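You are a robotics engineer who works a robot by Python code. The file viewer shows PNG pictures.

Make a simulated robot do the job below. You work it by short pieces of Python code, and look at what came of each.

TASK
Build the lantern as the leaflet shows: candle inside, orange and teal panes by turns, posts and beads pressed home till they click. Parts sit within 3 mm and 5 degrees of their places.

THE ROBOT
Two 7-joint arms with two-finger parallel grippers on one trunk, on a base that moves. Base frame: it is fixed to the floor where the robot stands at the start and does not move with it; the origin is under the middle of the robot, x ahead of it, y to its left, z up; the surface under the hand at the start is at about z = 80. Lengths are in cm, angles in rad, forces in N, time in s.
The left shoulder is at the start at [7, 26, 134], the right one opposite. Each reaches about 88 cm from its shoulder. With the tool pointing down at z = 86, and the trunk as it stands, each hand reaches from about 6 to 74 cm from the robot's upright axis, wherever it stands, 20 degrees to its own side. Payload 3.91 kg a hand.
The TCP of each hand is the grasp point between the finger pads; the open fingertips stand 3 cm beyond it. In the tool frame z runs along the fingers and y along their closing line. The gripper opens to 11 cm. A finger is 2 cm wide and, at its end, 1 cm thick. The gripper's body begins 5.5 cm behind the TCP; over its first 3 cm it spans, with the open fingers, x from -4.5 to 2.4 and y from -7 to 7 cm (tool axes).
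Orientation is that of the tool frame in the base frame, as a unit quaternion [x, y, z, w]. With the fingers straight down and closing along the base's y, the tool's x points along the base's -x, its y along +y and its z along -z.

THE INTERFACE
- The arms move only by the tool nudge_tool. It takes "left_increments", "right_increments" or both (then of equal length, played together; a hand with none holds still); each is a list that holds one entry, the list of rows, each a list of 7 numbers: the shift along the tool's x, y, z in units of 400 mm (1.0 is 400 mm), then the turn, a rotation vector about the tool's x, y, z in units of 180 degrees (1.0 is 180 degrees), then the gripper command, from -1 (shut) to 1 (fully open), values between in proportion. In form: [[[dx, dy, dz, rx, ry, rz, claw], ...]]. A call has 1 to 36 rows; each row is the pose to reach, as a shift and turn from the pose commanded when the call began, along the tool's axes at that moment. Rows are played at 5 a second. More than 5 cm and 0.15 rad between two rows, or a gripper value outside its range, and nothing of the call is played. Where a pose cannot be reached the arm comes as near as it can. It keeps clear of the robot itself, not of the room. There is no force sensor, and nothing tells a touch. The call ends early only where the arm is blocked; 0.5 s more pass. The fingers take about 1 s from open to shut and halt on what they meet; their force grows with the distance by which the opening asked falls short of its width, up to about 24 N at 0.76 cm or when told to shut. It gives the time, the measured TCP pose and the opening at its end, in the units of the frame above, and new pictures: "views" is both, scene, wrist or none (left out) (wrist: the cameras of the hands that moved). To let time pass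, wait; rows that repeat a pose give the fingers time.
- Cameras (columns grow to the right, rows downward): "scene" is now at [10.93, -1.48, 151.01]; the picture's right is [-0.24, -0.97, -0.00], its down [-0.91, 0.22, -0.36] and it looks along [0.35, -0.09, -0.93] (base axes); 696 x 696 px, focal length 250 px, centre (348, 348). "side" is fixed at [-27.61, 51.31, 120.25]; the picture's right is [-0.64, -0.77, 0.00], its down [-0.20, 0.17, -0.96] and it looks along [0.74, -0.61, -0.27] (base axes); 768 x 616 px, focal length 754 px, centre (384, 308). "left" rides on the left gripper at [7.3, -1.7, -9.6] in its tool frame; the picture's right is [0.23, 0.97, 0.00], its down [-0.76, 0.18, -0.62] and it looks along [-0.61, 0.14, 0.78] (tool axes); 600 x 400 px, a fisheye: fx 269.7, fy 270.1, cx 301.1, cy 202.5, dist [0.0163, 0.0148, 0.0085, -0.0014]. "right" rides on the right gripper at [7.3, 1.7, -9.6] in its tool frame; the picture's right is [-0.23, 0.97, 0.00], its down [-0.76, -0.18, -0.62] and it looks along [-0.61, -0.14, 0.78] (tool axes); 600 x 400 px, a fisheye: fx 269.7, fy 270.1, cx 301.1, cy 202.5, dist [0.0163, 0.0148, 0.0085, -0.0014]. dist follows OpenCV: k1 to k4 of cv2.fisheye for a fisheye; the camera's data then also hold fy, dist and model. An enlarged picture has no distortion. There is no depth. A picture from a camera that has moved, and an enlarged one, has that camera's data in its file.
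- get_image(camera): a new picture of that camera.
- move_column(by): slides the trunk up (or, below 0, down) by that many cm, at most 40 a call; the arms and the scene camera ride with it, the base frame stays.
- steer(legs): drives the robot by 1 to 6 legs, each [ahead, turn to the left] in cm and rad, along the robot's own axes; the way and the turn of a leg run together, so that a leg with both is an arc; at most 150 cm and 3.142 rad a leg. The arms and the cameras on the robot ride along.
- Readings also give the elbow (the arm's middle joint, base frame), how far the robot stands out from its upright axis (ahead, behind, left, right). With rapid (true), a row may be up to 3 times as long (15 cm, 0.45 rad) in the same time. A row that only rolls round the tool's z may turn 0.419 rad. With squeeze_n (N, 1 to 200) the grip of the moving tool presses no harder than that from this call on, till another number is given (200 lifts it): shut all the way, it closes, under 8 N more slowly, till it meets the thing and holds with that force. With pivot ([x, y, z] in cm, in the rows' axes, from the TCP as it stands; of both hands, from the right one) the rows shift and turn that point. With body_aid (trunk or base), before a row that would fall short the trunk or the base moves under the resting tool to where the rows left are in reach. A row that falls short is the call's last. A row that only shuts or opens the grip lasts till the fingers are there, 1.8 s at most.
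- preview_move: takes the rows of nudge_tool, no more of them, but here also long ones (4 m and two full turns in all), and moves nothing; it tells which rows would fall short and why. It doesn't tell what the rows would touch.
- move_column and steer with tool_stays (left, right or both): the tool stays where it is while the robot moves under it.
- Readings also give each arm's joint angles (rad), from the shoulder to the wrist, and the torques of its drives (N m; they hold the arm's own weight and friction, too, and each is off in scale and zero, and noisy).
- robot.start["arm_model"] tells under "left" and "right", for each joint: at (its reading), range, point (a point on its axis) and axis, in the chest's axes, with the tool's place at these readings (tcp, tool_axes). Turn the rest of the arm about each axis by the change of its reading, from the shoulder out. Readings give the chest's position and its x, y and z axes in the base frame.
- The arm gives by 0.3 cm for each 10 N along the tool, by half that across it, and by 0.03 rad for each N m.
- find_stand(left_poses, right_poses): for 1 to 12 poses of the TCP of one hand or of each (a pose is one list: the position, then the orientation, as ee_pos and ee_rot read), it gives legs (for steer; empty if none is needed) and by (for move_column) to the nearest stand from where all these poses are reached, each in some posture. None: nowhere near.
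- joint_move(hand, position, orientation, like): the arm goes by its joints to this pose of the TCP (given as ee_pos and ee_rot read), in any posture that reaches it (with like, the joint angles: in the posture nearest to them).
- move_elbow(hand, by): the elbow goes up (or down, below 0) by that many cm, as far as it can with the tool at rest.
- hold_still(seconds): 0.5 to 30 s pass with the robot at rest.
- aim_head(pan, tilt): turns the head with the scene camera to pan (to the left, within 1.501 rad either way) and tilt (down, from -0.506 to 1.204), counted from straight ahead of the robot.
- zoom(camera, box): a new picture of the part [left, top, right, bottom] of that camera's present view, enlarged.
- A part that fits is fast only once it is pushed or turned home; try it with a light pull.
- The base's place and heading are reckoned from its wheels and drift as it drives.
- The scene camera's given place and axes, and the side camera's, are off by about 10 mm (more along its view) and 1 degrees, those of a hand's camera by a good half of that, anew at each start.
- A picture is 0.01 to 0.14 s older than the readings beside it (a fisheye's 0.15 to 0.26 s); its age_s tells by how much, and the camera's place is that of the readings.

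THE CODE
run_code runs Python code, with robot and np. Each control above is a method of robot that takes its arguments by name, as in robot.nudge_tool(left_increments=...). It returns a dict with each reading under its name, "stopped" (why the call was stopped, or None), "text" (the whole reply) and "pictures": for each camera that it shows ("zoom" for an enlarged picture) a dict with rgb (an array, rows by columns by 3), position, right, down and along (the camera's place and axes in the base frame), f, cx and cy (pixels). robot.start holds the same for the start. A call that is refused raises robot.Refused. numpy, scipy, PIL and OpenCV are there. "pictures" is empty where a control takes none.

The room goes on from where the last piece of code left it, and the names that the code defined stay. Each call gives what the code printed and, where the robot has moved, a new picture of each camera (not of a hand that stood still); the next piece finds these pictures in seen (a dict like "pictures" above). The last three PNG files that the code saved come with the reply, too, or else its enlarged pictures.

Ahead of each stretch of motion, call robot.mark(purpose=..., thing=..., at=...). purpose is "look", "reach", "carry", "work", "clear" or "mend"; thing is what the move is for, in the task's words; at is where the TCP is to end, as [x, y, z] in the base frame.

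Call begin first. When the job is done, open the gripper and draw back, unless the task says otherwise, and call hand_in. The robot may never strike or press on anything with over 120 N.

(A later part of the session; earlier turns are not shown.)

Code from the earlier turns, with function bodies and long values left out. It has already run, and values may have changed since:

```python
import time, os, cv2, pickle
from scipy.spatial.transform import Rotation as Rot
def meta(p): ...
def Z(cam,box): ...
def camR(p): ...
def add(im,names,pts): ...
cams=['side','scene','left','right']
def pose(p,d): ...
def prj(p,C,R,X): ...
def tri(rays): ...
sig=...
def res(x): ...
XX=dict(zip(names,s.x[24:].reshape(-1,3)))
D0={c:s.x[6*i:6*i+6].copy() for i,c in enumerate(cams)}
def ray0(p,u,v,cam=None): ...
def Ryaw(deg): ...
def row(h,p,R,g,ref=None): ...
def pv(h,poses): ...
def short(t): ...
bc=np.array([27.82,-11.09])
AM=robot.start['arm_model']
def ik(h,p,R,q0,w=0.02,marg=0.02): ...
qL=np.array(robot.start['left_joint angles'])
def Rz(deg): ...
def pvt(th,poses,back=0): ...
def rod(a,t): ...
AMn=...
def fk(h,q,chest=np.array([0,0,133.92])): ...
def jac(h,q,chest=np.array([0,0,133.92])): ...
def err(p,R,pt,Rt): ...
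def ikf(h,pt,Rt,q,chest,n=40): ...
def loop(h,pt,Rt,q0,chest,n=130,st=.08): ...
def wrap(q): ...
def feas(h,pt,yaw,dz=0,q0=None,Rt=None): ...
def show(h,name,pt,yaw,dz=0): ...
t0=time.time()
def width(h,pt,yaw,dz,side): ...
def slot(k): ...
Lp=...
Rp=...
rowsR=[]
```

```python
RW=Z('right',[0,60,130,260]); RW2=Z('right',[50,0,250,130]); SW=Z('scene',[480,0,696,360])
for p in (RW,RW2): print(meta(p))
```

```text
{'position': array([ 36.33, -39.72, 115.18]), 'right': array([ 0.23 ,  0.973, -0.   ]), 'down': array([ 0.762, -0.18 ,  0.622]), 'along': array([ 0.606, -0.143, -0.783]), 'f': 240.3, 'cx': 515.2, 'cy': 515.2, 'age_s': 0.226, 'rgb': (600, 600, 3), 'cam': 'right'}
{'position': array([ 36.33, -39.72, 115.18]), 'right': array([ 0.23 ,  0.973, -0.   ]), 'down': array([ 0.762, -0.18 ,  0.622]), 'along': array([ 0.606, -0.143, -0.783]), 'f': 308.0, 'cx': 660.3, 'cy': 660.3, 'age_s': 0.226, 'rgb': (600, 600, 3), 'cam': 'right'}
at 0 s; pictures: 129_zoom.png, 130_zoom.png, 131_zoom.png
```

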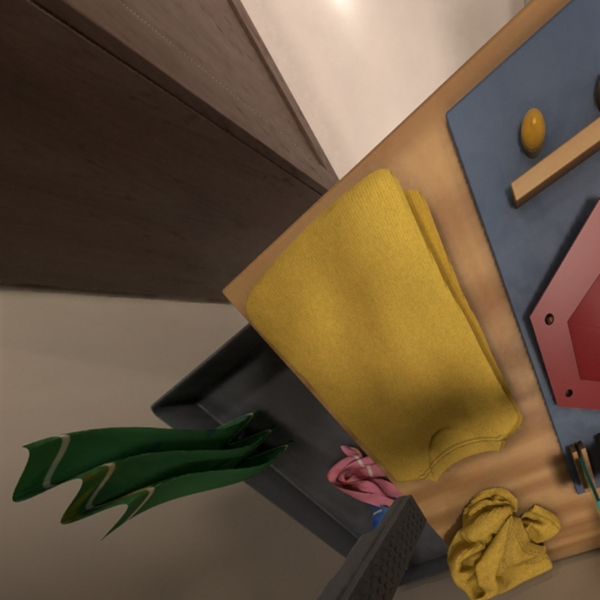

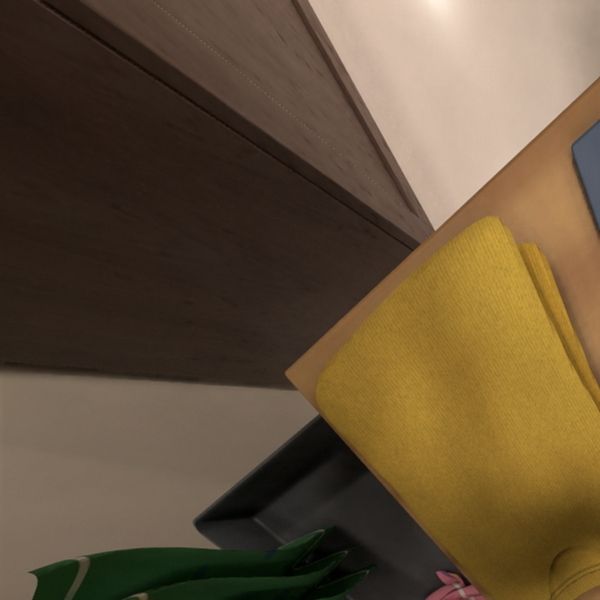

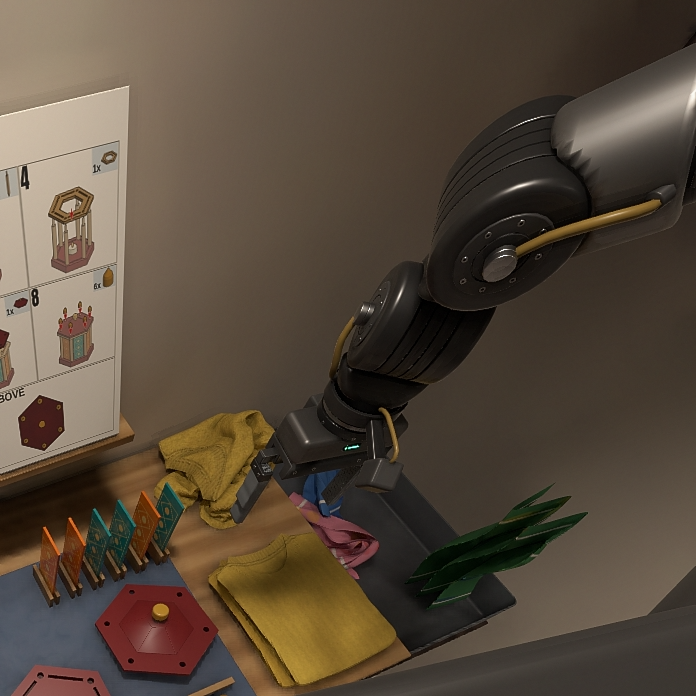

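```python
LIB=r'''
import numpy as np, cv2, time
from scipy import ndimage as ndi
from PIL import Image
PAR={};PRI={};FROZ=[];LIVE=[]
def par(n,v,s):
    v=np.atleast_1d(np.array(v,float));PAR[n]=v.copy();PRI[n]=(v.copy(),np.broadcast_to(np.array(s,float),v.shape).copy())
class VV:
    def __init__(s,over=None): s.k=[];s.o=over or {}
    def __getitem__(s,n):
        if n not in s.k: s.k.append(n)
        return s.o[n] if n in s.o else PAR[n]
def rv(w): return cv2.Rodrigues(np.array(w,float))[0]
def lg(R): return cv2.Rodrigues(np.array(R,float))[0].ravel()
def rz(a): c,s=np.cos(a),np.sin(a);return np.array([[c,-s,0],[s,c,0],[0,0,1.]])
def orth(M): U,_,Vt=np.linalg.svd(M);return U@Vt
def mul(A,B): return A[0]@B[0],A[0]@B[1]+A[1]
def inv(A): return A[0].T,-A[0].T@A[1]
def T6(d): return rv(d[3:]),np.array(d[:3])
def Tw(d): return rv([d[3],d[4],0])@rz(d[5]),np.array(d[:3])
EP={};MOUNT={}
def odo(V,ph):
    if ph==0: return np.eye(3),np.zeros(3)
    o=V['odo%d'%ph];c=np.array([30.,-10,90]);R=rv(o[3:]);return R,o[:3]+c-R@c
def handT(V,h,ep):
    e=EP[ep][h];d=V[e['par']];return mul(odo(V,e['ph']),(rv(d[3:])@e['R'],e['p']+d[:3]))
def camT(V,p):
    c=p['cam']
    if c=='side': return mul((p['R'],p['position']),T6(V['side']))
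    if c=='scene': return mul(odo(V,EP[p['ep']]['ph']),mul((p['R'],p['position']),T6(V['scene']+V['sc%d'%p['ep']])))
    return mul(handT(V,c,p['ep']),mul(MOUNT[c],T6(V[c])))
def proj(p,T,X):
    q=(np.atleast_2d(X)-T[1])@T[0];z=np.maximum(q[:,2],1e-3);return np.c_[p['f']*q[:,0]/z+p['cx'],p['f']*q[:,1]/z+p['cy']]
def pray(p,u,v):
    T=camT(VV(),p);d=T[0]@np.array([(u-p['cx'])/p['f'],(v-p['cy'])/p['f'],1]);return T[1],d/np.linalg.norm(d)
def line(a,b,n,m=.1):
    a=np.array(a,float);b=np.array(b,float);t=np.linspace(m,1-m,n)[:,None];return a+t*(b-a),np.repeat((b-a)[None],n,0)
def circ(c,r,n):
    t=np.arange(n)*2*np.pi/n;return np.array(c)+r*np.c_[np.cos(t),np.sin(t),0*t],np.c_[-np.sin(t),np.cos(t),0*t]
def sil(r,z,dr,C):
    r=np.array(r,float)+0*z;dr=np.array(dr,float)+0*z;rho=np.hypot(C[0],C[1]);tc=np.arctan2(C[1],C[0]);k=(r-dr*(z-C[2]))/rho;out=[]
    for sg in (1,-1):
        t=tc+sg*np.arccos(np.clip(k,-.98,.98));P=np.c_[r*np.cos(t),r*np.sin(t),z];n=np.c_[np.cos(t),np.sin(t),-dr]
        Tn=np.cross(n,P-C);Tn[np.abs(k)>.9]=np.nan;out.append((P,Tn))
    return out
def hexp(R,z,k): a=k*np.pi/3;return np.array([R*np.cos(a),R*np.sin(a),z])
def prism(poly,z0,z1):
    poly=np.array(poly,float)[:,:2];e=np.roll(poly,-1,0)-poly;n=np.c_[e[:,1],-e[:,0]];n/=np.linalg.norm(n,axis=1)[:,None]
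    if np.mean(np.sum(n*(poly-poly.mean(0)),1))<0:n=-n
    return np.r_[np.c_[n,np.zeros(len(n))],[[0,0,1],[0,0,-1]]],np.r_[np.sum(n*poly,1),z1,-z0]
def cyl(r,z0,z1,c=(0,0)): return prism(circ([c[0],c[1],0],r,16)[0],z0,z1)
def box(x0,x1,y0,y1,z0,z1): return prism([[x0,y0],[x1,y0],[x1,y1],[x0,y1]],z0,z1)
def hexplate(Rh,Ro,th,rh,slots=None):
    F=[]
    for k in range(6):
        F.append(('hole',)+circ(hexp(Rh,0,k),rh,12));F.append(('top',)+line(hexp(Ro,0,k),hexp(Ro,0,k+1),8));F.append(('bot',)+line(hexp(Ro,-th,k),hexp(Ro,-th,k+1),6))
        if slots is not None:
            ap,hl,hw=slots;M=rz((k+.5)*np.pi/3)
            for sg in (1,-1):
                F.append(('slot',)+line(M@[ap+sg*hw,-hl,0],M@[ap+sg*hw,hl,0],6));F.append(('slote',)+line(M@[ap-hw,sg*hl,0],M@[ap+hw,sg*hl,0],2,.35))
    return F
def f_base(V,C):
    Ro,th,rh,rc=V['dbase'];Rh=V['Rh'][0];return hexplate(Rh,Ro,th,rh,V['dbslot'])+[('rec',)+circ([0,0,0],rc,24)]
def o_base(V): Ro,th,rh,rc=V['dbase'];return [prism([hexp(Ro,0,k) for k in range(6)],-th,0)]
def f_ring(V,C):
    Ro,th,rh,Ri=V['dring'];return hexplate(V['Rh'][0],Ro,th,rh,V['drslot'])+[('in',)+line(hexp(Ri,0,k),hexp(Ri,0,k+1),6) for k in range(6)]
def o_ring(V): Ro,th,rh,Ri=V['dring'];return [prism([hexp(Ri,0,k),hexp(Ro+.02,0,k-.01),hexp(Ro+.02,0,k+1.01),hexp(Ri,0,k+1)],-th,0) for k in range(6)]
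def f_roof(V,C):
    Ro,th,rh,Rp,rk,k0,k1=V['droof'];return hexplate(V['Rh'][0],Ro,th,rh)+[('knob',)+s for s in sil(rk,np.linspace(k0+.3,k1-.35,4),0,C)]
def o_roof(V):
    Ro,th,rh,Rp,rk,k0,k1=V['droof'];A,b=prism([hexp(Rp,0,k) for k in range(6)],0,2.2);A=A.copy();b=b.copy();A[:6,2]=1.5;nn=np.linalg.norm(A,axis=1)
    return [prism([hexp(Ro,0,k) for k in range(6)],-th,0),(A/nn[:,None],b/nn),cyl(rk,k0,k1),cyl(.6,2,k0)]
def f_post(V,C):   # origin: lower shoulder
    r,L,rp,hp=V['dpost']
    return [('body',)+s for s in sil(r,np.linspace(.4,L-.4,14),0,C)]+[('peg',)+s for s in sil(rp,np.linspace(L+.3,L+hp-.6,4),0,C)]+[('sh',)+circ([0,0,L],r,16),('foot',)+circ([0,0,0],r,16)]
def o_post(V): r,L,rp,hp=V['dpost'];return [cyl(r,0,L),cyl(rp,L,L+hp-.15)]
def f_candle(V,C):
    r,h=V['dcandle'];return [('body',)+s for s in sil(r,np.linspace(.4,h-.4,8),0,C)]+[('top',)+circ([0,0,h-.04],r-.04,24),('foot',)+circ([0,0,.04],r-.04,24)]
def o_candle(V): r,h=V['dcandle'];return [cyl(r-.04,0,h-.04),cyl(.45,h,h+1.8)]
def f_pane(V,C):   # origin: top centre, x along the width
    w,t,H=V['dpane'];F=[]
    for sy in (1,-1):
        F.append(('top',)+line([-w,sy*t,0],[w,sy*t,0],6));F.append(('tope',)+line([sy*w,-t,0],[sy*w,t,0],2,.35))
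        F.append(('bot',)+line([-w,sy*t,-H],[w,sy*t,-H],6));F.append(('bote',)+line([sy*w,-t,-H],[sy*w,t,-H],2,.35))
        for sx in (1,-1): F.append(('vert',)+line([sx*w,sy*t,0],[sx*w,sy*t,-H],14,.04))
    return F
def o_pane(V): w,t,H=V['dpane'];return [box(-w,w,-t,t,-H,0)]
def f_bead(V,C):   # origin: bottom centre
    r,h,r1,dr=V['dbead'];z=np.linspace(h+.35,h+.75,3)
    return [('body',)+s for s in sil(r,np.linspace(.15,h-.1,5),0,C)]+[('foot',)+circ([0,0,0],r,16)]+[('cone',)+s for s in sil(r1+dr*(z-h-.55),z,dr,C)]+[('top',)+circ([0,0,h],r,16)]
def o_bead(V): r,h,r1,dr=V['dbead'];return [cyl(r,0,h),cyl(r1,h,h+.55)]
KIND={'base':(f_base,o_base),'ring':(f_ring,o_ring),'roof':(f_roof,o_roof),'post':(f_post,o_post),'candle':(f_candle,o_candle),'pane':(f_pane,o_pane),'bead':(f_bead,o_bead)}
class Obj:
    def __init__(s,name,kind,pose): s.name=name;s.kind=kind;s.pose=pose
def fixed(name,kind,key): return Obj(name,kind,lambda V,ep:Tw(V[key]))
def held(name,kind,h,key,T0): return Obj(name,kind,lambda V,ep:mul(handT(V,h,ep),mul(T6(V[key]),T0)))
WORLD={};EXTRA=[]
def samples(V,o,p,T):
    R,t=o.pose(V,p['ep']);F=KIND[o.kind][0](V,R.T@(T[1]-t))
    return np.concatenate([f[1] for f in F])@R.T+t,np.concatenate([f[2] for f in F])@R.T,F
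def hand_occ(V,h,ep):
    T=handT(V,h,ep);g=EP[ep][h]['gap']/2;O=[box(-4.5,2.5,-6.3,6.3,-11,-5.4),cyl(4.2,-17,-11),cyl(6,-26,-14)]
    for sg in (1,-1):
        O+=[box(-1.12,1.12,*sorted([sg*(g-.08),sg*(g+1.15)]),-.2,3.12),box(-1.15,1.15,*sorted([sg*(g-.08),sg*(g+1.7)]),-4,.3),box(-1.3,1.3,*sorted([sg*g,sg*(g+2)]),-7,-3.6)]
    return [(T,o) for o in O],(T,box(4.8,9.8,*((-4.2,.8) if h=='left' else (-.8,4.2)),-13.5,-8))
def occluders(p):
    V=VV();O=[]
    for o in WORLD.values():
        T=o.pose(V,p['ep']);O+=[(T,x) for x in KIND[o.kind][1](V)]
    for h in ('left','right'):
        a,c=hand_occ(V,h,p['ep']);O+=a
        if p['cam']!=h:O.append(c)
    e=EP[p['ep']];O.append((mul(odo(V,e['ph']),e['chest']),box(-13,13.6,-16,16,-18,5.5)))
    return O+EXTRA
def visible(X,C,O,sh=.035):
    vis=np.ones(len(X),bool)
    for (R,t),(A,b) in O:
        c=R.T@(C-t);d=(X-t)@R-c;num=(b-sh-A@c)[None];den=d@A.T
        with np.errstate(divide='ignore',invalid='ignore'): tt=num/den
        lo=np.where(den<0,tt,0).max(1);hi=np.where(den>0,tt,1).min(1)
        vis&=~(np.maximum(lo,0)<np.minimum(hi,1))
    return vis
def prep(p):
    if 'g' not in p: p['g']=cv2.GaussianBlur(np.sqrt(p['rgb'].astype(np.float32)+8)*16,(0,0),1.0)
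    return p['g']
def geom(p,o,tags=None,O=None):
    V=VV();T=camT(V,p);X,Tn,F=samples(V,o,p,T);tg=np.concatenate([[f[0]]*len(f[1]) for f in F]);fid=np.concatenate([[i]*len(f[1]) for i,f in enumerate(F)])
    ok=~np.isnan(Tn).any(1);Tn=np.nan_to_num(Tn,nan=1.);uv=proj(p,T,X);t2=proj(p,T,X+1e-3*Tn/np.linalg.norm(Tn,axis=1)[:,None])-uv;t2/=np.linalg.norm(t2,axis=1)[:,None]+1e-12
    H,W=p['rgb'].shape[:2];dep=(X-T[1])@T[0][:,2]
    ok&=(uv[:,0]>6)&(uv[:,0]<W-6)&(uv[:,1]>6)&(uv[:,1]<H-6)&(dep>1)
    if tags: ok&=np.isin(tg,tags)
    if ok.any(): ok[ok]=visible(X[ok],T[1],O if O is not None else occluders(p))
    i=np.where(ok)[0];return i,uv[i],np.c_[-t2[i,1],t2[i,0]],fid[i],p['f']/np.maximum(dep[i],1)
def coarse(p,uv,n,w):
    g=prep(p)
    if 'gx' not in p:
        b=cv2.GaussianBlur(g,(0,0),1.2);p['gx']=cv2.Sobel(b,cv2.CV_32F,1,0)/8;p['gy']=cv2.Sobel(b,cv2.CV_32F,0,1)/8
    H,W=g.shape[:2];s=np.arange(-int(w),int(w)+1);S=np.zeros((len(s),len(s)))
    for (u,v),(a,b) in zip(uv,n):
        ii=np.ix_(np.clip(int(v)+s,0,H-1),np.clip(int(u)+s,0,W-1));S+=np.tanh(np.linalg.norm(a*p['gx'][ii]+b*p['gy'][ii],axis=2)/8)
    S*=np.exp(-.15*(s[:,None]**2+s[None]**2)/w**2);j,i=np.unravel_index(S.argmax(),S.shape);return np.array([s[i],s[j]],float)
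def match(p,o,wcm=.12,ccm=0,tags=None,O=None,thr=2.0):
    i,uv,n,fid,sc=geom(p,o,tags,O)
    if len(i)<4: return None
    k=np.median(sc)
    if ccm: uv=uv+coarse(p,uv,n,max(3,min(70,ccm*k)))
    w=float(np.clip(wcm*k,2.5,14));s=np.arange(-w-1.5,w+1.51,.5);tg=np.c_[n[:,1],-n[:,0]];g=prep(p);pr=0
    for a in (-1.5,0,1.5):
        Q=uv[:,None]+s[None,:,None]*n[:,None]+a*tg[:,None]-.5
        pr=pr+cv2.remap(g,Q[...,0].astype(np.float32),Q[...,1].astype(np.float32),cv2.INTER_CUBIC,borderMode=cv2.BORDER_REPLICATE)/3
    G=np.linalg.norm(pr[:,2:]-pr[:,:-2],axis=2);s=s[1:-1];pk=np.zeros_like(G,bool);pk[:,1:-1]=(G[:,1:-1]>=G[:,:-2])&(G[:,1:-1]>G[:,2:])
    Sx=np.where(pk,G*np.exp(-.5*(s/(.7*w))**2),0);j=np.clip(Sx.argmax(1),1,len(s)-2);r=np.arange(len(j));a,b,c=G[r,j-1],G[r,j],G[r,j+1]
    off=s[j]+.5*np.clip(.5*(a-c)/(a-2*b+c-1e-9),-1,1);ok=(Sx.max(1)>0)&(b>thr)
    if ok.sum()<4: return None
    cnt=np.bincount(fid[ok],minlength=fid.max()+1)[fid]
    sg=np.hypot(np.hypot(.45,2.0/np.maximum(b,.5)),.008*sc)
    return dict(p=p,o=o,i=i[ok],uv=(uv+off[:,None]*n)[ok],n=n[ok],sg=sg[ok],w=(1/np.sqrt(np.maximum(1,cnt/3.)))[ok],sc=k)
def bres(V,b):
    if 'fn' in b: return np.atleast_1d(b['fn'](V))
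    T=camT(V,b['p']);X=samples(V,b['o'],b['p'],T)[0][b['i']];return np.sum((proj(b['p'],T,X)-b['uv'])*b['n'],1)/b['sg']
def lin(b,c=2.):
    V=VV();r=bres(V,b);J=[]
    for k in V.k:
        for j in range(len(PAR[k])):
            x=PAR[k].copy();x[j]+=1e-5;J.append((bres(VV({k:x}),b)-r)/1e-5)
    J=np.array(J).T;w=(1 if b.get('hard') else 1/(1+(r/c)**2))*b.get('w',1)**2*np.ones(len(r))
    return list(V.k),np.concatenate([PAR[k] for k in V.k]),J.T@(w[:,None]*J),J.T@(w*r)
COV={}
def solve(blocks,it=3,cs=(20,5,2)):
    keys=list(PAR);off=dict(zip(keys,np.cumsum([0]+[len(PAR[k]) for k in keys])));N=sum(len(PAR[k]) for k in keys)
    m=np.concatenate([PRI[k][0] for k in keys]);sg=np.concatenate([PRI[k][1] for k in keys])
    for t in range(it):
        x=np.concatenate([PAR[k] for k in keys]);H=np.diag(1/sg**2);g=(x-m)/sg**2
        for ks,x0,Hb,gb in FROZ+[lin(b,cs[min(t,len(cs)-1)]) for b in blocks]:
            ii=np.concatenate([off[k]+np.arange(len(PAR[k])) for k in ks]);H[np.ix_(ii,ii)]+=Hb;g[ii]+=gb+Hb@(x[ii]-x0)
        d=1/np.sqrt(np.diag(H));x=x-d*np.linalg.solve(H*d*d[:,None],g*d)
        for k in keys: PAR[k]=x[off[k]:off[k]+len(PAR[k])].copy()
    COV.update(H=H,off=off,C=None)
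def cov():
    if COV['C'] is None: H=COV['H'];d=1/np.sqrt(np.diag(H));COV['C']=np.linalg.inv(H*d*d[:,None])*d*d[:,None]
    return COV['C']
def sd(fn):
    V=VV();r=np.atleast_1d(fn(V));J=[];ii=[]
    for k in V.k:
        for j in range(len(PAR[k])):
            x=PAR[k].copy();x[j]+=1e-5;J.append((np.atleast_1d(fn(VV({k:x})))-r)/1e-5);ii.append(COV['off'][k]+j)
    J=np.array(J).T;return r,np.sqrt(np.diag(J@cov()[np.ix_(ii,ii)]@J.T))
def fit(jobs,extra=(),ccm=.4,ws=(.12,.1,.06),verbose=True):
    global LIVE
    for t,w in enumerate(ws):
        B=[];OC={}
        for j in jobs:
            p,o=j[:2]
            if id(p) not in OC: OC[id(p)]=occluders(p)
            b=match(p,WORLD[o],w,ccm if t==0 else 0,j[2] if len(j)>2 else None,OC[id(p)])
            if b: B.append(b)
        solve(B+list(extra),3 if t==0 else 2,(20,5,2) if t==0 else (2,))
    LIVE[:]=B+list(extra)
    if verbose:
        print(' '.join('%s/%s:%d,%.1f'%(b['p']['cam'][:2],b['o'].name,len(b['i']),np.median(np.abs(bres(VV(),b)))) for b in B))
    return B
def freeze():
    FROZ.extend(lin(b) for b in LIVE);LIVE[:]=[]
def draw(p,names=None):
    im=np.ascontiguousarray((255*(p['rgb']/255.)**.75).astype(np.uint8));O=occluders(p)
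    for nme in (names or WORLD):
        i,uv,n,_,_=geom(p,WORLD[nme],None,O)
        for (u,v),(a,b) in zip(uv-.5,n): cv2.line(im,(int((u-2*b)*16),int((v+2*a)*16)),(int((u+2*b)*16),int((v-2*a)*16)),(0,255,0),1,cv2.LINE_AA,4)
    return im
def sheet(ims,fn,h=560):
    Image.fromarray(np.hstack([cv2.resize(i,(int(i.shape[1]*h/i.shape[0]),h),interpolation=cv2.INTER_AREA) for i in ims])).save(fn)
'''
open('lib.py','w').write(LIB); exec(LIB)
def Z(cam,bx):
    p=dict(robot.zoom(camera=cam,box=[float(b) for b in bx])['pictures']['zoom']);p['cam']=cam;p['R']=camR(p);p['position']=np.array(p['position']);p['ep']=max(EP) if EP else 0;return p
st=robot.start
for h in ('left','right'):
    pc=st['pictures'][h];Rt=Rot.from_quat(st[h+'_ee_rot']).as_matrix()
    print(h,Rt.T@camR(pc),AMn[h]['TA'].T@camR(pc),Rt.T@(pc['position']-st[h+'_ee_pos']))
print(open('now.json').read()[:1500])
```

```text
left [[ 0.229 -0.76  -0.608]
 [ 0.974  0.178  0.143]
 [-0.    -0.625  0.781]] [[ 0.228 -0.761 -0.607]
 [ 0.974  0.178  0.143]
 [-0.001 -0.623  0.782]] [ 7.359 -1.56  -9.525]
right [[-0.228 -0.762 -0.606]
 [ 0.974 -0.178 -0.142]
 [ 0.    -0.622  0.783]] [[-0.229 -0.762 -0.606]
 [ 0.973 -0.179 -0.142]
 [-0.    -0.622  0.783]] [ 7.103  1.636 -9.44 ]
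{"scene": "pics/128_scene", "right": "pics/128_right", "left": "pics/128_left", "side": "pics/128_side"}
at 0 s; pictures: none, as the robot has not moved
```

```python
MOUNT['left']=(orth(np.array([[.2285,.9735,0],[-.7615,.1787,-.623],[-.6065,.1424,.7823]]).T),np.array([7.3,-1.7,-9.6]))
MOUNT['right']=(orth(np.array([[-.2285,.9735,0],[-.7615,-.1787,-.623],[-.6065,-.1424,.7823]]).T),np.array([7.3,1.7,-9.6]))
PH=0
def epoch(r,camd=None,moved=('left','right')):
    k=max(EP)+1 if EP else 0;e={'ph':PH,'chest':(orth(np.array(r['chest axes']).T),np.array(r['chest position'])),'r':{a:b for a,b in r.items() if a not in('pictures','text','arm_model')}}
    for h in ('left','right'):
        if h not in moved and EP[k-1][h]['ph']==PH: e[h]=EP[k-1][h];continue
        p=np.array(r[h+'_ee_pos']);R=Rot.from_quat(r[h+'_ee_rot']).as_matrix();c=(camd or {}).get(h)
        d=dict(p_read=p.copy(),R_read=R.copy())
        if c is not None:
            Rc,pc=mul((camR(c),np.array(c['position'])),inv(MOUNT[h]));d.update(p_cam=pc,R_cam=Rc);p=(p+pc)/2;R=orth(R+Rc)
        d.update(p=p,R=R,gap=r[h+'_finger_gap'],par='%s%d'%(h[0],k),ph=PH);par(d['par'],np.zeros(6),[.06]*3+[.0018]*3);e[h]=d
    par('sc%d'%k,np.zeros(6),[.07]*3+[.0018]*3);EP[k]=e;return k
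epoch(st,st['pictures'])
for c in cams: par(c,np.zeros(6),sig[c]);PAR[c]=D0[c].copy()
for h in ('left','right'):   # make the first guess match the hand-picked fit
    p=st['pictures'][h];C,R=pose(p,D0[h]);Tm=mul(inv(mul(handT(VV(),h,0),MOUNT[h])),(R,C));PAR[h]=np.r_[Tm[1],lg(Tm[0])]
par('Rh',7.6,.3);par('dbase',[9.4,2.2,.55,2.05],.3);par('dbslot',[6.58,2.65,.27],.2);par('dring',[9.4,.9,.5,5.2],.3);par('drslot',[6.58,2.65,.27],.2)
par('droof',[9.2,.6,.47,5.5,1.2,3.2,4.5],.3);par('dpost',[.8,11,.43,2.2],.3);par('dcandle',[1.93,3.],.3);par('dpane',[2.55,.15,12.8],.3);par('dbead',[.93,1.1,.55,-.9],.3)
a0=np.radians(10.7)
def place(name,kind,v,s=(1,1,1,.002,.002,.1)):
    key=name+'_%d'%sum(k.startswith(name+'_') for k in PAR);par(key,v,s);WORLD[name]=fixed(name,kind,key);WORLD[name].key=key;return key
place('base','base',[27.82,-11.09,83.77,0,0,a0]);place('ring','ring',[24.02,9.0,84.26,0,0,a0])
tl=np.arcsin(2.39/15.2);place('roof','roof',[39.3,-29.3,83.77,-tl*np.sin(a0),tl*np.cos(a0),a0],[1,1,1,.1,.1,.1])
place('candle','candle',[36.37,15.12,81.6,0,0,0],[1,1,1,.002,.002,.001])
for i in range(1,7):
    Pp=XX['P%d'%i];place('P%d'%i,'post',[Pp[0],Pp[1],83.15,0,0,0],[1,1,1,.02,.02,.001])
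    m=(XX['N%da'%i]+XX['N%db'%i])/2;place('N%d'%i,'pane',[*m,0,0,a0],[1,1,1,.03,.01,.05])
    B=XX['B%d'%i];place('B%d'%i,'bead',[B[0],B[1],81.6,0,0,0],[1,1,1,.002,.002,.001])
def tabbox(c,hx,hy,z0,z1): return ((rz(a0),np.array([c[0],c[1],0.])),box(-hx,hx,-hy,hy,z0,z1))
EXTRA[:]=[tabbox((46.7,9.75),1.8,12,80,83.1)]+[tabbox(PAR['N%d_0'%i],3.05,1.0,80,84.2) for i in range(1,7)]
def look(cam,X,rad,ep=None):
    "zoom of a sphere of radius rad round X"
    ep=max(EP);full=FULL[cam];T=camT(VV(),dict(full,cam=cam,ep=ep));q=(np.array(X,float)-T[1])@T[0]
    if cam in('left','right'):
        def fe(q):
            th=np.arctan2(np.hypot(q[0],q[1]),q[2]);k=full['dist'];td=th*(1+k[0]*th**2+k[1]*th**4+k[2]*th**6+k[3]*th**8);a=np.arctan2(q[1],q[0]);return np.array([full['cx']+full['f']*td*np.cos(a),full['cy']+full['fy']*td*np.sin(a)])
        c=fe(q);hw=hh=max(full['f']*rad/np.linalg.norm(q),30);W,H=600,400
    else:
        c=np.array([full['f']*q[0]/q[2]+full['cx'],full['f']*q[1]/q[2]+full['cy']]);H,W=full['rgb'].shape[:2];hw=max(full['f']*rad/q[2],W/12);hh=hw*H/W
    return Z(cam,[max(0,c[0]-hw),max(0,c[1]-hh),min(W,c[0]+hw),min(H,c[1]+hh)])
FULL={c:dict(p,R=camR(p),position=np.array(p['position'])) for c,p in st['pictures'].items()}
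I0={}
for nm,X,r in (('base',[27.8,-11.1,83.5],10),('ring',[24,9,84],10),('roof',[39.3,-29.3,85],10),('posts',[46.7,9.7,89],11),('panes',[52.7,-24.5,89],11),('cand',[39,16.5,83],6),('beads',[25.5,-29,83],8)):
    for c in ('side','scene'): I0[c+nm]=look(c,X,r)
I0['Lposts']=look('left',[46.7,9.7,90],13);I0['Lcand']=look('left',[38,14,83],8);I0['Rroof']=look('right',[39.3,-29.3,85],10);I0['Rpanes']=look('right',[52.7,-22,89],10);I0['Rbase']=Z('right',[430,0,560,70])
sheet([draw(I0['sidebase']),draw(I0['sideposts'])],'a.png');sheet([draw(I0['sideroof']),draw(I0['sidepanes'])],'b.png');sheet([draw(I0['sidering']),draw(I0['sidecand'])],'c.png')
```

```text
at 0 s; pictures: a.png, b.png, c.png
```

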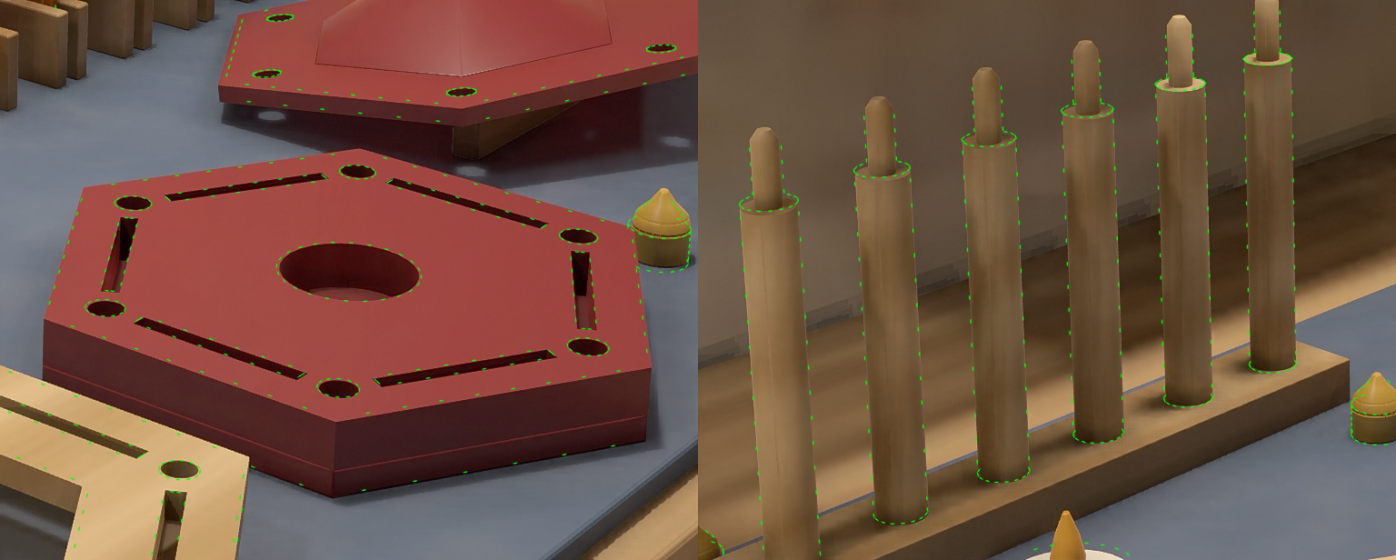

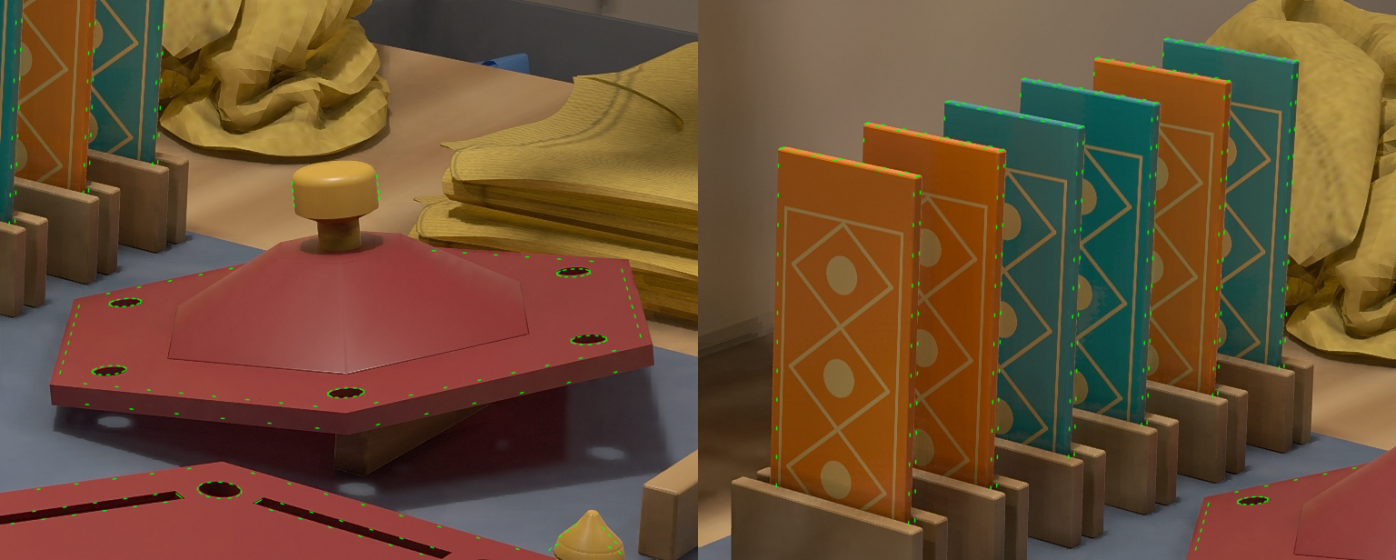

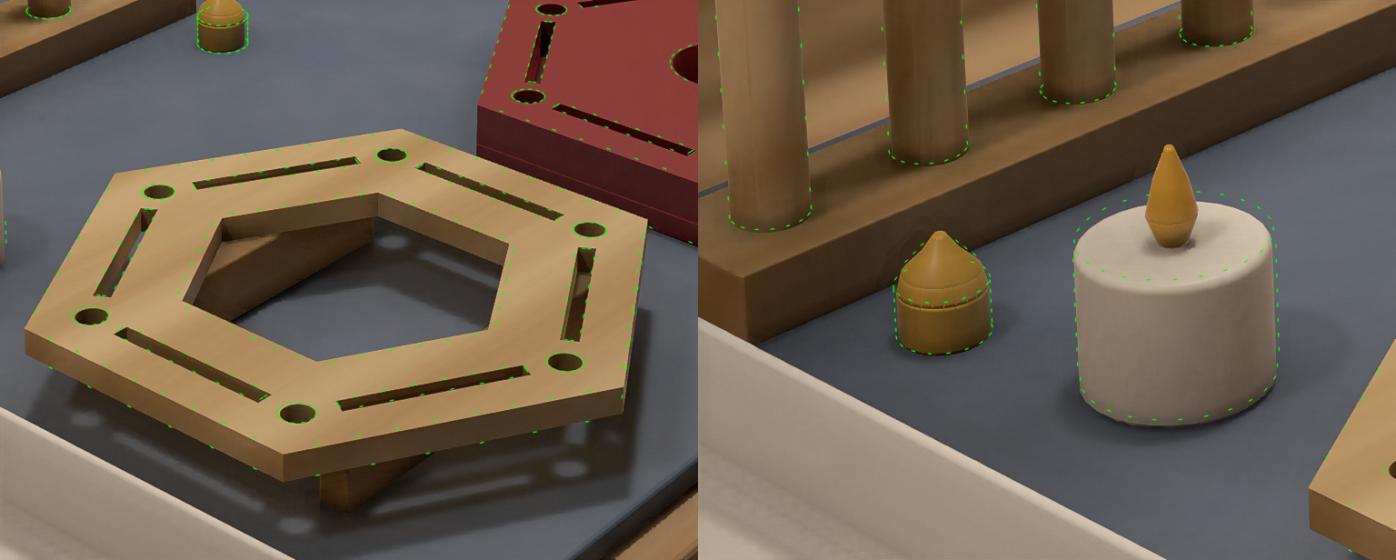

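```python
par('dbase',[9.5,2.2,.55,2.05],.3);par('dring',[9.5,.8,.5,5.3],.3);par('droof',[9.5,.6,.47,5.5,1.2,3.2,4.5],[.3]*5+[.01,.01]);par('dpost',[.76,11,.4,2.2],.3);par('dcandle',[1.9,2.85],.3);par('dbead',[.9,1.1,.55,-.9],.3)
par('mat',81.6,2)
PAR['candle_0'][2]=81.55
def con(fn): return dict(fn=fn,hard=True)
ex=[con(lambda V:(V['base_0'][2]-V['dbase'][1]-V['mat'][0])/.03),con(lambda V:(V['candle_0'][2]-V['mat'][0])/.03)]+[con(lambda V,i=i:(V['B%d_0'%i][2]-V['mat'][0])/.03) for i in range(1,7)]+[con(lambda V,i=i:(V['P%d_0'%i][2]-V['P1_0'][2])/.02) for i in range(2,7)]+[con(lambda V,i=i:(V['N%d_0'%i][2]-V['N1_0'][2])/.02) for i in range(2,7)]
Ps=['P%d'%i for i in range(1,7)];Ns=['N%d'%i for i in range(1,7)]
jobs=[]
for c in ('side','scene'):
    jobs+=[(I0[c+'base'],'base'),(I0[c+'ring'],'ring'),(I0[c+'roof'],'roof'),(I0[c+'cand'],'candle'),(I0[c+'cand'],'B2'),(I0[c+'posts'],'B3')]+[(I0[c+'posts'],n) for n in Ps]+[(I0[c+'panes'],n) for n in Ns]+[(I0[c+'beads'],n) for n in('B4','B5','B6')]
jobs+=[(I0['Lposts'],n) for n in Ps+['B3']]+[(I0['Lcand'],n) for n in('candle','B2','ring')]+[(I0['Rroof'],'roof'),(I0['Rbase'],'base')]+[(I0['Rpanes'],n) for n in Ns[:3]]
t0=time.time();B=fit(jobs,ex,ccm=0,ws=(.15,.12,.08,.06));print(time.time()-t0)
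def pp(*ks):
    for k in ks:
        v,e=sd(lambda V:V[k]);print(k,v,'+-',e)
pp('Rh','dbase','dbslot','dring','drslot','droof','dpost','dcandle','dpane','dbead','mat','side','scene','left','right','base_0','ring_0','roof_0','candle_0')
for n in Ps+Ns+['B%d'%i for i in range(1,7)]: print(n,PAR[n+'_0'])
sheet([draw(I0['Lposts']),draw(I0['Rroof']),draw(I0['Rbase'])],'a.png',500);sheet([draw(I0['scenebase']),draw(I0['sceneposts']),draw(I0['scenepanes'])],'b.png',500)
```

```text
si/base:248,0.2 si/ring:270,0.1 si/roof:123,0.1 si/candle:51,0.7 si/B2:36,0.4 si/B3:21,0.2 si/P1:49,0.4 si/P2:57,0.7 si/P3:56,0.8 si/P4:59,0.5 si/P5:60,0.4 si/P6:60,0.4 si/N1:50,0.9 si/N2:40,0.9 si/N3:37,1.4 si/N4:40,0.7 si/N5:39,0.8 si/N6:37,1.2 si/B4:30,0.2 si/B5:36,0.4 si/B6:37,0.2 sc/base:170,0.2 sc/ring:127,0.1 sc/roof:146,0.2 sc/candle:54,0.6 sc/B2:36,0.6 sc/B3:35,0.6 sc/P1:59,0.5 sc/P2:57,0.5 sc/P3:54,0.3 sc/P4:60,0.3 sc/P5:60,0.2 sc/P6:58,0.3 sc/N1:50,0.2 sc/N2:50,0.3 sc/N3:47,1.0 sc/N4:46,0.5 sc/N5:46,0.5 sc/N6:33,0.6 sc/B4:36,0.6 sc/B5:20,0.4 sc/B6:32,0.6 le/P1:58,0.7 le/P2:58,0.4 le/P3:58,0.4 le/P4:58,0.3 le/P5:60,0.4 le/P6:57,0.4 le/B3:35,0.6 le/candle:47,1.0 le/B2:35,1.0 ri/roof:116,0.3 ri/base:121,0.4 ri/N1:43,0.9 ri/N2:45,0.8 ri/N3:50,0.8
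14.039416551589966
Rh [7.592] +- [0.036]
dbase [9.492 2.185 0.508 1.98 ] +- [0.045 0.013 0.004 0.012]
dbslot [6.591 2.662 0.256] +- [0.031 0.013 0.003]
dring [9.496 0.798 0.45  4.986] +- [0.045 0.009 0.005 0.024]
drslot [6.593 2.666 0.26 ] +- [0.031 0.013 0.003]
droof [9.495 0.599 0.448 5.5   1.186 3.2   4.5  ] +- [0.045 0.008 0.004 0.3   0.007 0.01  0.01 ]
dpost [ 0.792 10.981  0.398  2.2  ] +- [0.004 0.053 0.003 0.3  ]
dcandle [1.897 2.923] +- [0.009 0.021]
dpane [ 2.579  0.183 12.791] +- [0.013 0.002 0.3  ]
dbead [ 0.887  1.022  0.627 -0.961] +- [0.005 0.008 0.008 0.02 ]
mat [81.576] +- [0.186]
side [-0.031 -0.6   -0.068 -0.003  0.004 -0.007] +- [0.315 0.177 0.479 0.001 0.003 0.001]
scene [ 0.364 -0.689 -0.862 -0.005 -0.012 -0.016] +- [0.188 0.188 0.352 0.002 0.002 0.003]
left [ 0.16  -0.032 -0.31  -0.011  0.003  0.004] +- [0.189 0.18  0.201 0.002 0.003 0.003]
right [-0.038 -0.292  0.577  0.001 -0.002  0.006] +- [0.216 0.191 0.211 0.002 0.003 0.003]
base_0 [ 27.808 -11.049  83.769  -0.      0.      0.187] +- [0.179 0.158 0.182 0.001 0.001 0.003]
ring_0 [24.003  9.071 84.374  0.     0.     0.187] +- [0.191 0.183 0.181 0.001 0.001 0.003]
roof_0 [ 39.238 -29.215  83.696  -0.03    0.161   0.187] +- [0.184 0.182 0.182 0.001 0.001 0.003]
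candle_0 [36.32  15.291 81.597 -0.    -0.     0.   ] +- [0.182 0.196 0.185 0.002 0.002 0.001]
P1 [44.882 19.635 83.178 -0.001  0.    -0.   ]
P2 [45.612 15.705 83.179 -0.     0.001 -0.   ]
P3 [46.356 11.787 83.179  0.001  0.001 -0.   ]
P4 [47.112  7.855 83.177  0.    -0.     0.   ]
P5 [47.858  3.925 83.175  0.    -0.     0.   ]
P6 [48.595  0.002 83.178  0.    -0.     0.   ]
N1 [ 50.853 -14.694  94.628   0.027   0.002   0.188]
N2 [ 51.588 -18.618  94.629   0.026   0.002   0.187]
N3 [ 52.337 -22.529  94.633   0.015   0.013   0.188]
N4 [ 53.076 -26.455  94.638   0.028   0.007   0.183]
N5 [ 53.799 -30.367  94.657   0.032   0.013   0.184]
N6 [ 54.548 -34.298  94.628   0.025   0.004   0.182]
B1 [47.769 21.425 81.576  0.     0.     0.   ]
B2 [40.905 17.919 81.578 -0.    -0.     0.   ]
B3 [44.393 -1.367 81.568 -0.     0.     0.   ]
B4 [ 25.893 -23.076  81.571  -0.      0.     -0.   ]
B5 [ 25.125 -29.927  81.563   0.     -0.      0.   ]
B6 [ 25.669 -35.69   81.574  -0.      0.     -0.   ]
at 0 s; pictures: a.png, b.png
```

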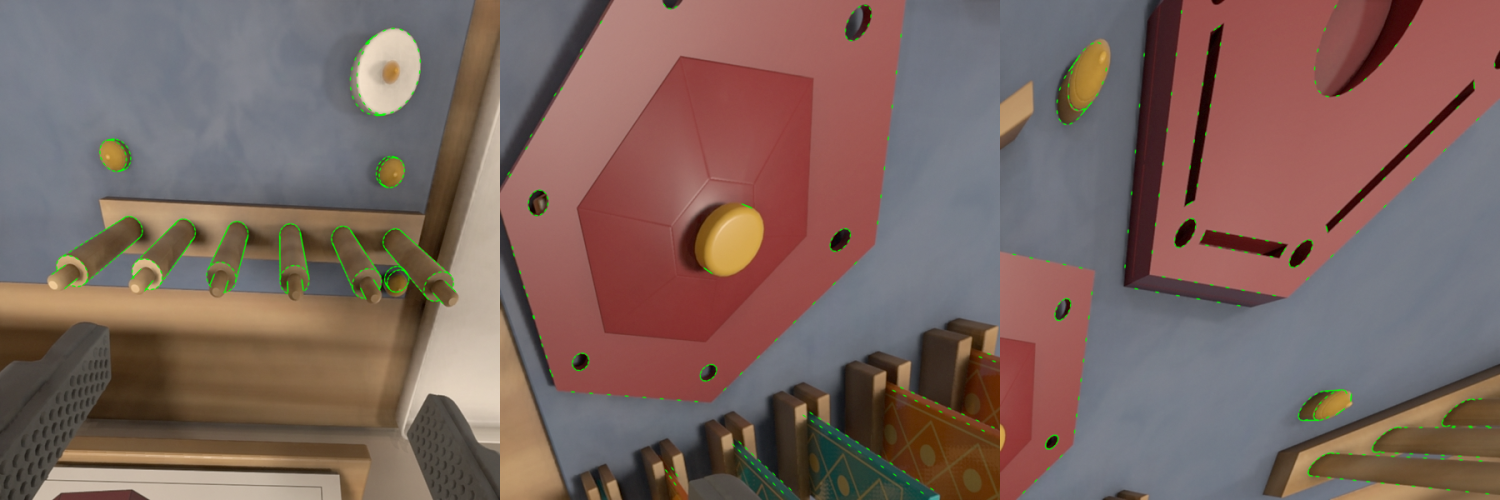

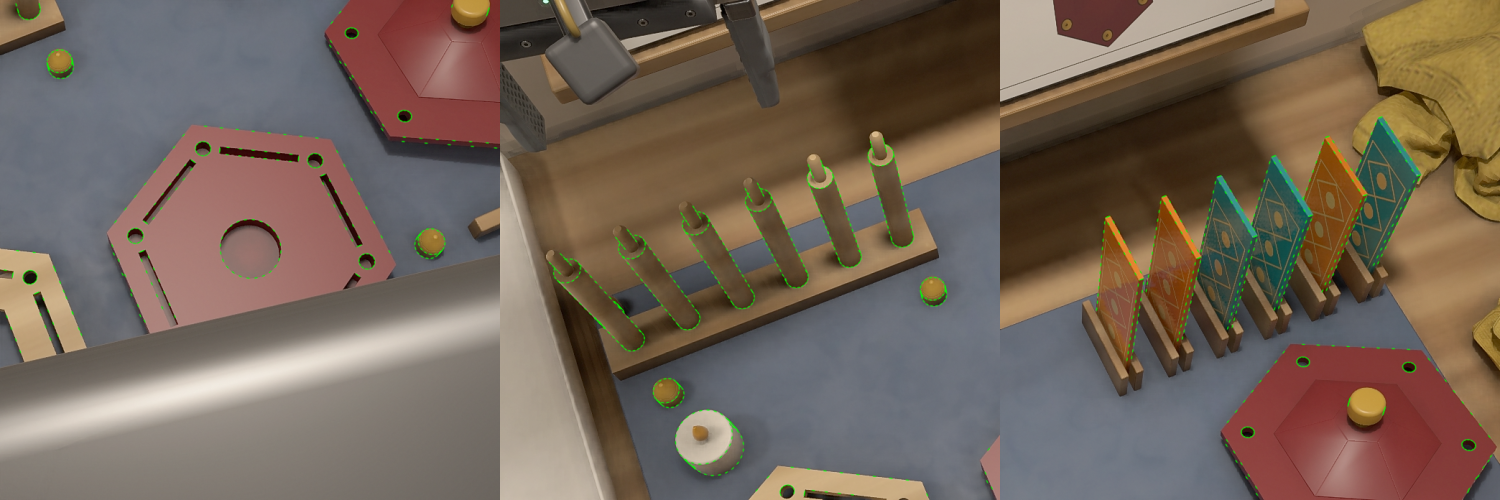

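```python
pL=EP[0]['left']['p'];pR=EP[0]['right']['p']
G0=dict(s=look('side',pL+[0,0,-.5],7.5),c=look('scene',pL+[0,0,-.5],8),l1=Z('left',[110,115,220,225]),l2=Z('left',[365,160,475,270]),cr=look('scene',pR,8),r1=Z('right',[110,165,220,275]),r2=Z('right',[395,115,505,225]))
def wire(p,h):
    im=np.ascontiguousarray((255*(p['rgb']/255.)**.5).astype(np.uint8));V=VV();T=camT(V,p);R,t=handT(V,h,p['ep']);g=EP[p['ep']][h]['gap']/2
    for sg in (1,-1):
        Q=np.array([[-1,g,-2],[-1,g,3],[1,g,3],[1,g,-2],[1,g,3],[1,g+1,3],[1,g+1,0],[1,g+1,3],[-1,g+1,3],[-1,g,3]])*[1,sg,1]
        uv=proj(p,T,Q@R.T+t)-.5;cv2.polylines(im,[(uv*16).astype(np.int32)],False,(0,255,0),1,cv2.LINE_AA,4)
    return im
sheet([wire(G0['s'],'left'),wire(G0['c'],'left')],'a.png',616);sheet([wire(G0['l1'],'left'),wire(G0['l2'],'left')],'b.png',600);sheet([wire(G0['r1'],'right'),wire(G0['r2'],'right')],'c.png',600)
```

```text
at 0 s; pictures: a.png, b.png, c.png
```

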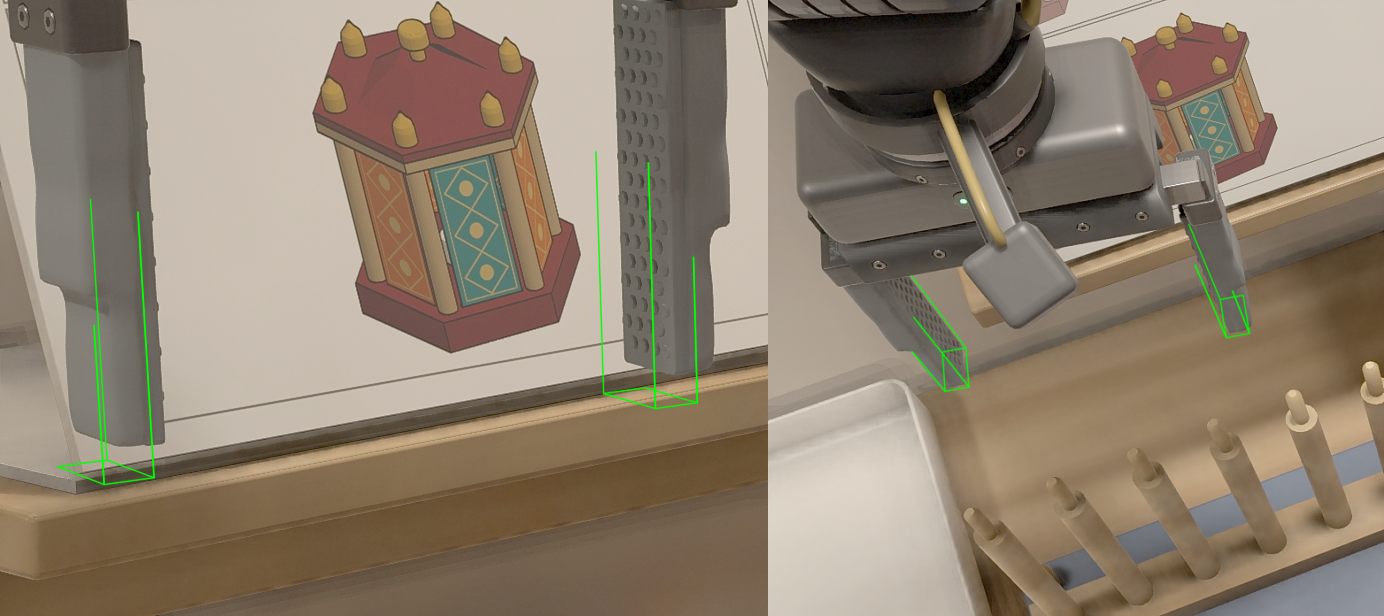

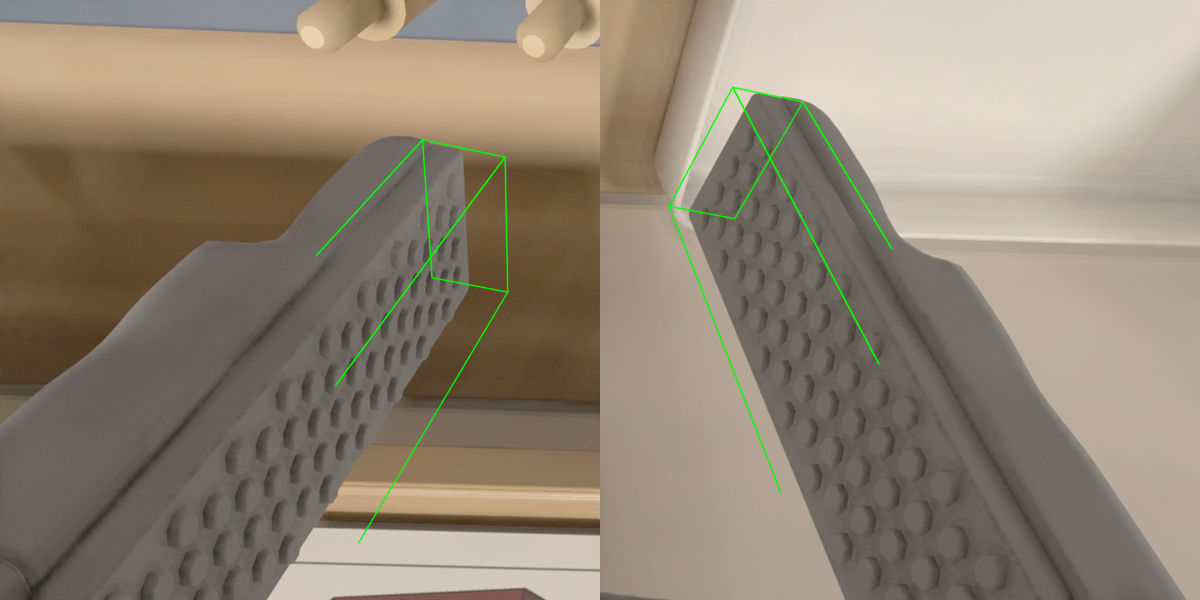

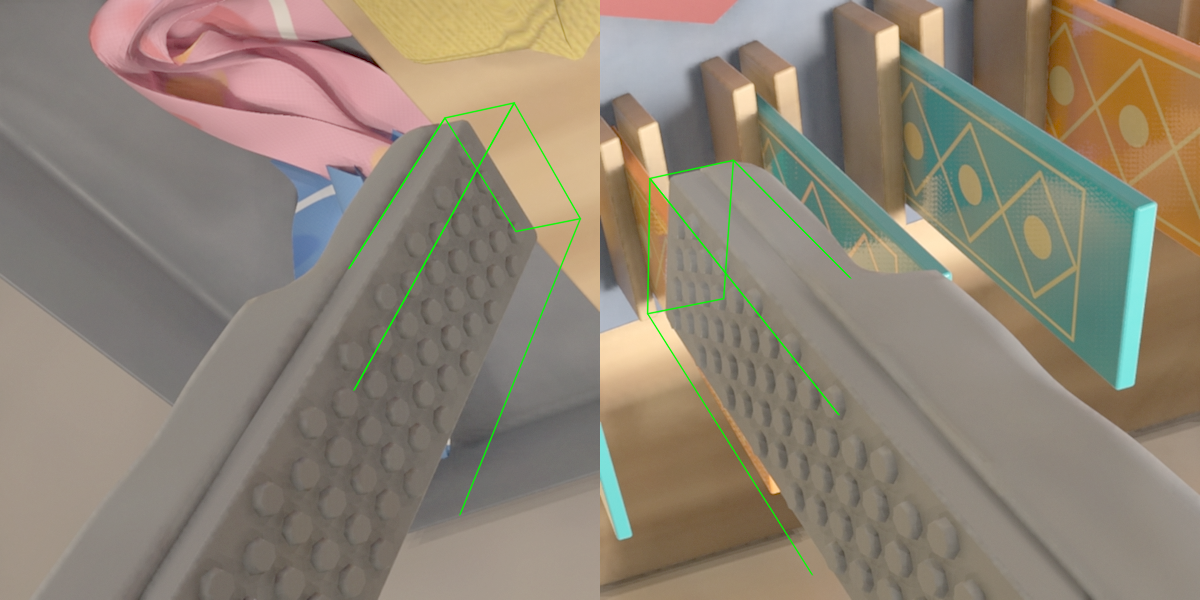

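```python
par('fing',[2.5,1.0,0.03],[.4,.08,.05])
def fpt(V,h,ep,sy,sx,dz=0):
    zt,xw,dg=V['fing'];R,t=handT(V,h,ep);return R@np.array([sx*xw,sy*(EP[ep][h]['gap']/2+dg),zt+dz])+t
def fcorner(p,h,sy,sx,uv,s=3.): return dict(fn=lambda V:(proj(p,camT(V,p),fpt(V,h,p['ep'],sy,sx))[0]-uv)/s)
def fedge(p,h,sy,sx,uv,s=3.):
    def f(V):
        a,b=proj(p,camT(V,p),np.array([fpt(V,h,p['ep'],sy,sx),fpt(V,h,p['ep'],sy,sx,-3)]));d=(b-a)/np.linalg.norm(b-a);e=np.array(uv)-a;return (d[0]*e[1]-d[1]*e[0])/s
    return dict(fn=f)
fx=[fcorner(G0['l1'],'left',-1,1,(462,150)),fcorner(G0['l1'],'left',-1,-1,(469,291)),fcorner(G0['l2'],'left',1,1,(154,93)),fcorner(G0['l2'],'left',1,-1,(88,214)),
fcorner(G0['r1'],'right',-1,1,(467,120)),fcorner(G0['r1'],'right',-1,-1,(539,238)),fcorner(G0['r2'],'right',1,1,(69,175)),fcorner(G0['r2'],'right',1,-1,(67,318)),
fcorner(G0['s'],'left',1,1,(165,442),2),fcorner(G0['s'],'left',-1,-1,(625,365),2),fedge(G0['s'],'left',1,1,(141,50),2),fedge(G0['s'],'left',-1,-1,(614,20),2),
fedge(G0['l1'],'left',-1,-1,(262,600),4),fedge(G0['l2'],'left',1,-1,(244,600),4),fedge(G0['r1'],'right',-1,-1,(354,600),4),fedge(G0['r2'],'right',1,-1,(247,600),4)]
ex+=[con(lambda V:(V['Rh'][0]-7.6)/.004)]
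B=fit(jobs,ex+fx,ccm=0,ws=(.08,.06),verbose=False)
print([np.round(bres(VV(),b),1) for b in fx])
pp('fing','dpost','dpane','mat','side','scene','left','right','l0','r0','base_0','candle_0','P1_0','P6_0')
def wire(p,h):
    im=np.ascontiguousarray((255*(p['rgb']/255.)**.5).astype(np.uint8));V=VV();T=camT(V,p)
    for sg in (1,-1):
        Q=np.array([fpt(V,h,p['ep'],sg,-1,-5),fpt(V,h,p['ep'],sg,-1),fpt(V,h,p['ep'],sg,1),fpt(V,h,p['ep'],sg,1,-5)])
        uv=proj(p,T,Q)-.5;cv2.polylines(im,[(uv*16).astype(np.int32)],False,(0,255,0),1,cv2.LINE_AA,4)
    return im
sheet([wire(G0['s'],'left'),wire(G0['c'],'left')],'a.png',616);sheet([wire(G0['l1'],'left'),wire(G0['l2'],'left'),wire(G0['cr'],'right')],'b.png',500)
```

```text
[array([-0. , -0.1]), array([-0.2, -0.5]), array([0. , 0.1]), array([-0.2,  0.2]), array([-0.2, -0.7]), array([-0.2, -0.8]), array([0.1, 1.2]), array([-0.6,  0.2]), array([-0.2,  0.7]), array([-0.2, -1.7]), array([-0.2]), array([-0.1]), array([0.7]), array([-0.1]), array([5.]), array([0.4])]
fing [2.355 0.974 0.103] +- [0.159 0.014 0.017]
dpost [ 0.793 10.993  0.399  2.199] +- [0.002 0.011 0.002 0.3  ]
dpane [ 2.58   0.185 12.798] +- [0.003 0.002 0.3  ]
mat [81.48] +- [0.156]
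side [-0.369 -0.571  0.009 -0.003  0.004 -0.007] +- [0.144 0.164 0.088 0.001 0.001 0.001]
scene [ 0.14  -0.914 -0.745 -0.005 -0.012 -0.016] +- [0.103 0.119 0.167 0.002 0.002 0.002]
left [ 0.268  0.248 -0.034 -0.011  0.003  0.004] +- [0.033 0.102 0.126 0.002 0.002 0.002]
right [ 0.165 -0.106  0.859  0.001 -0.002  0.006] +- [0.034 0.102 0.129 0.002 0.002 0.002]
l0 [-0.017 -0.008 -0.019  0.001 -0.     0.   ] +- [0.054 0.046 0.048 0.002 0.002 0.002]
r0 [-0.021 -0.004  0.018  0.    -0.     0.   ] +- [0.055 0.046 0.049 0.002 0.002 0.002]
base_0 [ 28.135 -10.893  83.675   0.      0.      0.187] +- [0.053 0.051 0.156 0.001 0.001 0.001]
candle_0 [36.658 15.474 81.499 -0.    -0.     0.   ] +- [0.066 0.05  0.156 0.002 0.002 0.001]
P1_0 [45.229 19.825 83.081 -0.     0.     0.   ] +- [0.069 0.05  0.157 0.001 0.002 0.001]
P6_0 [48.947  0.17  83.08   0.    -0.     0.   ] +- [0.057 0.047 0.157 0.001 0.002 0.001]
at 0 s; pictures: a.png, b.png
```

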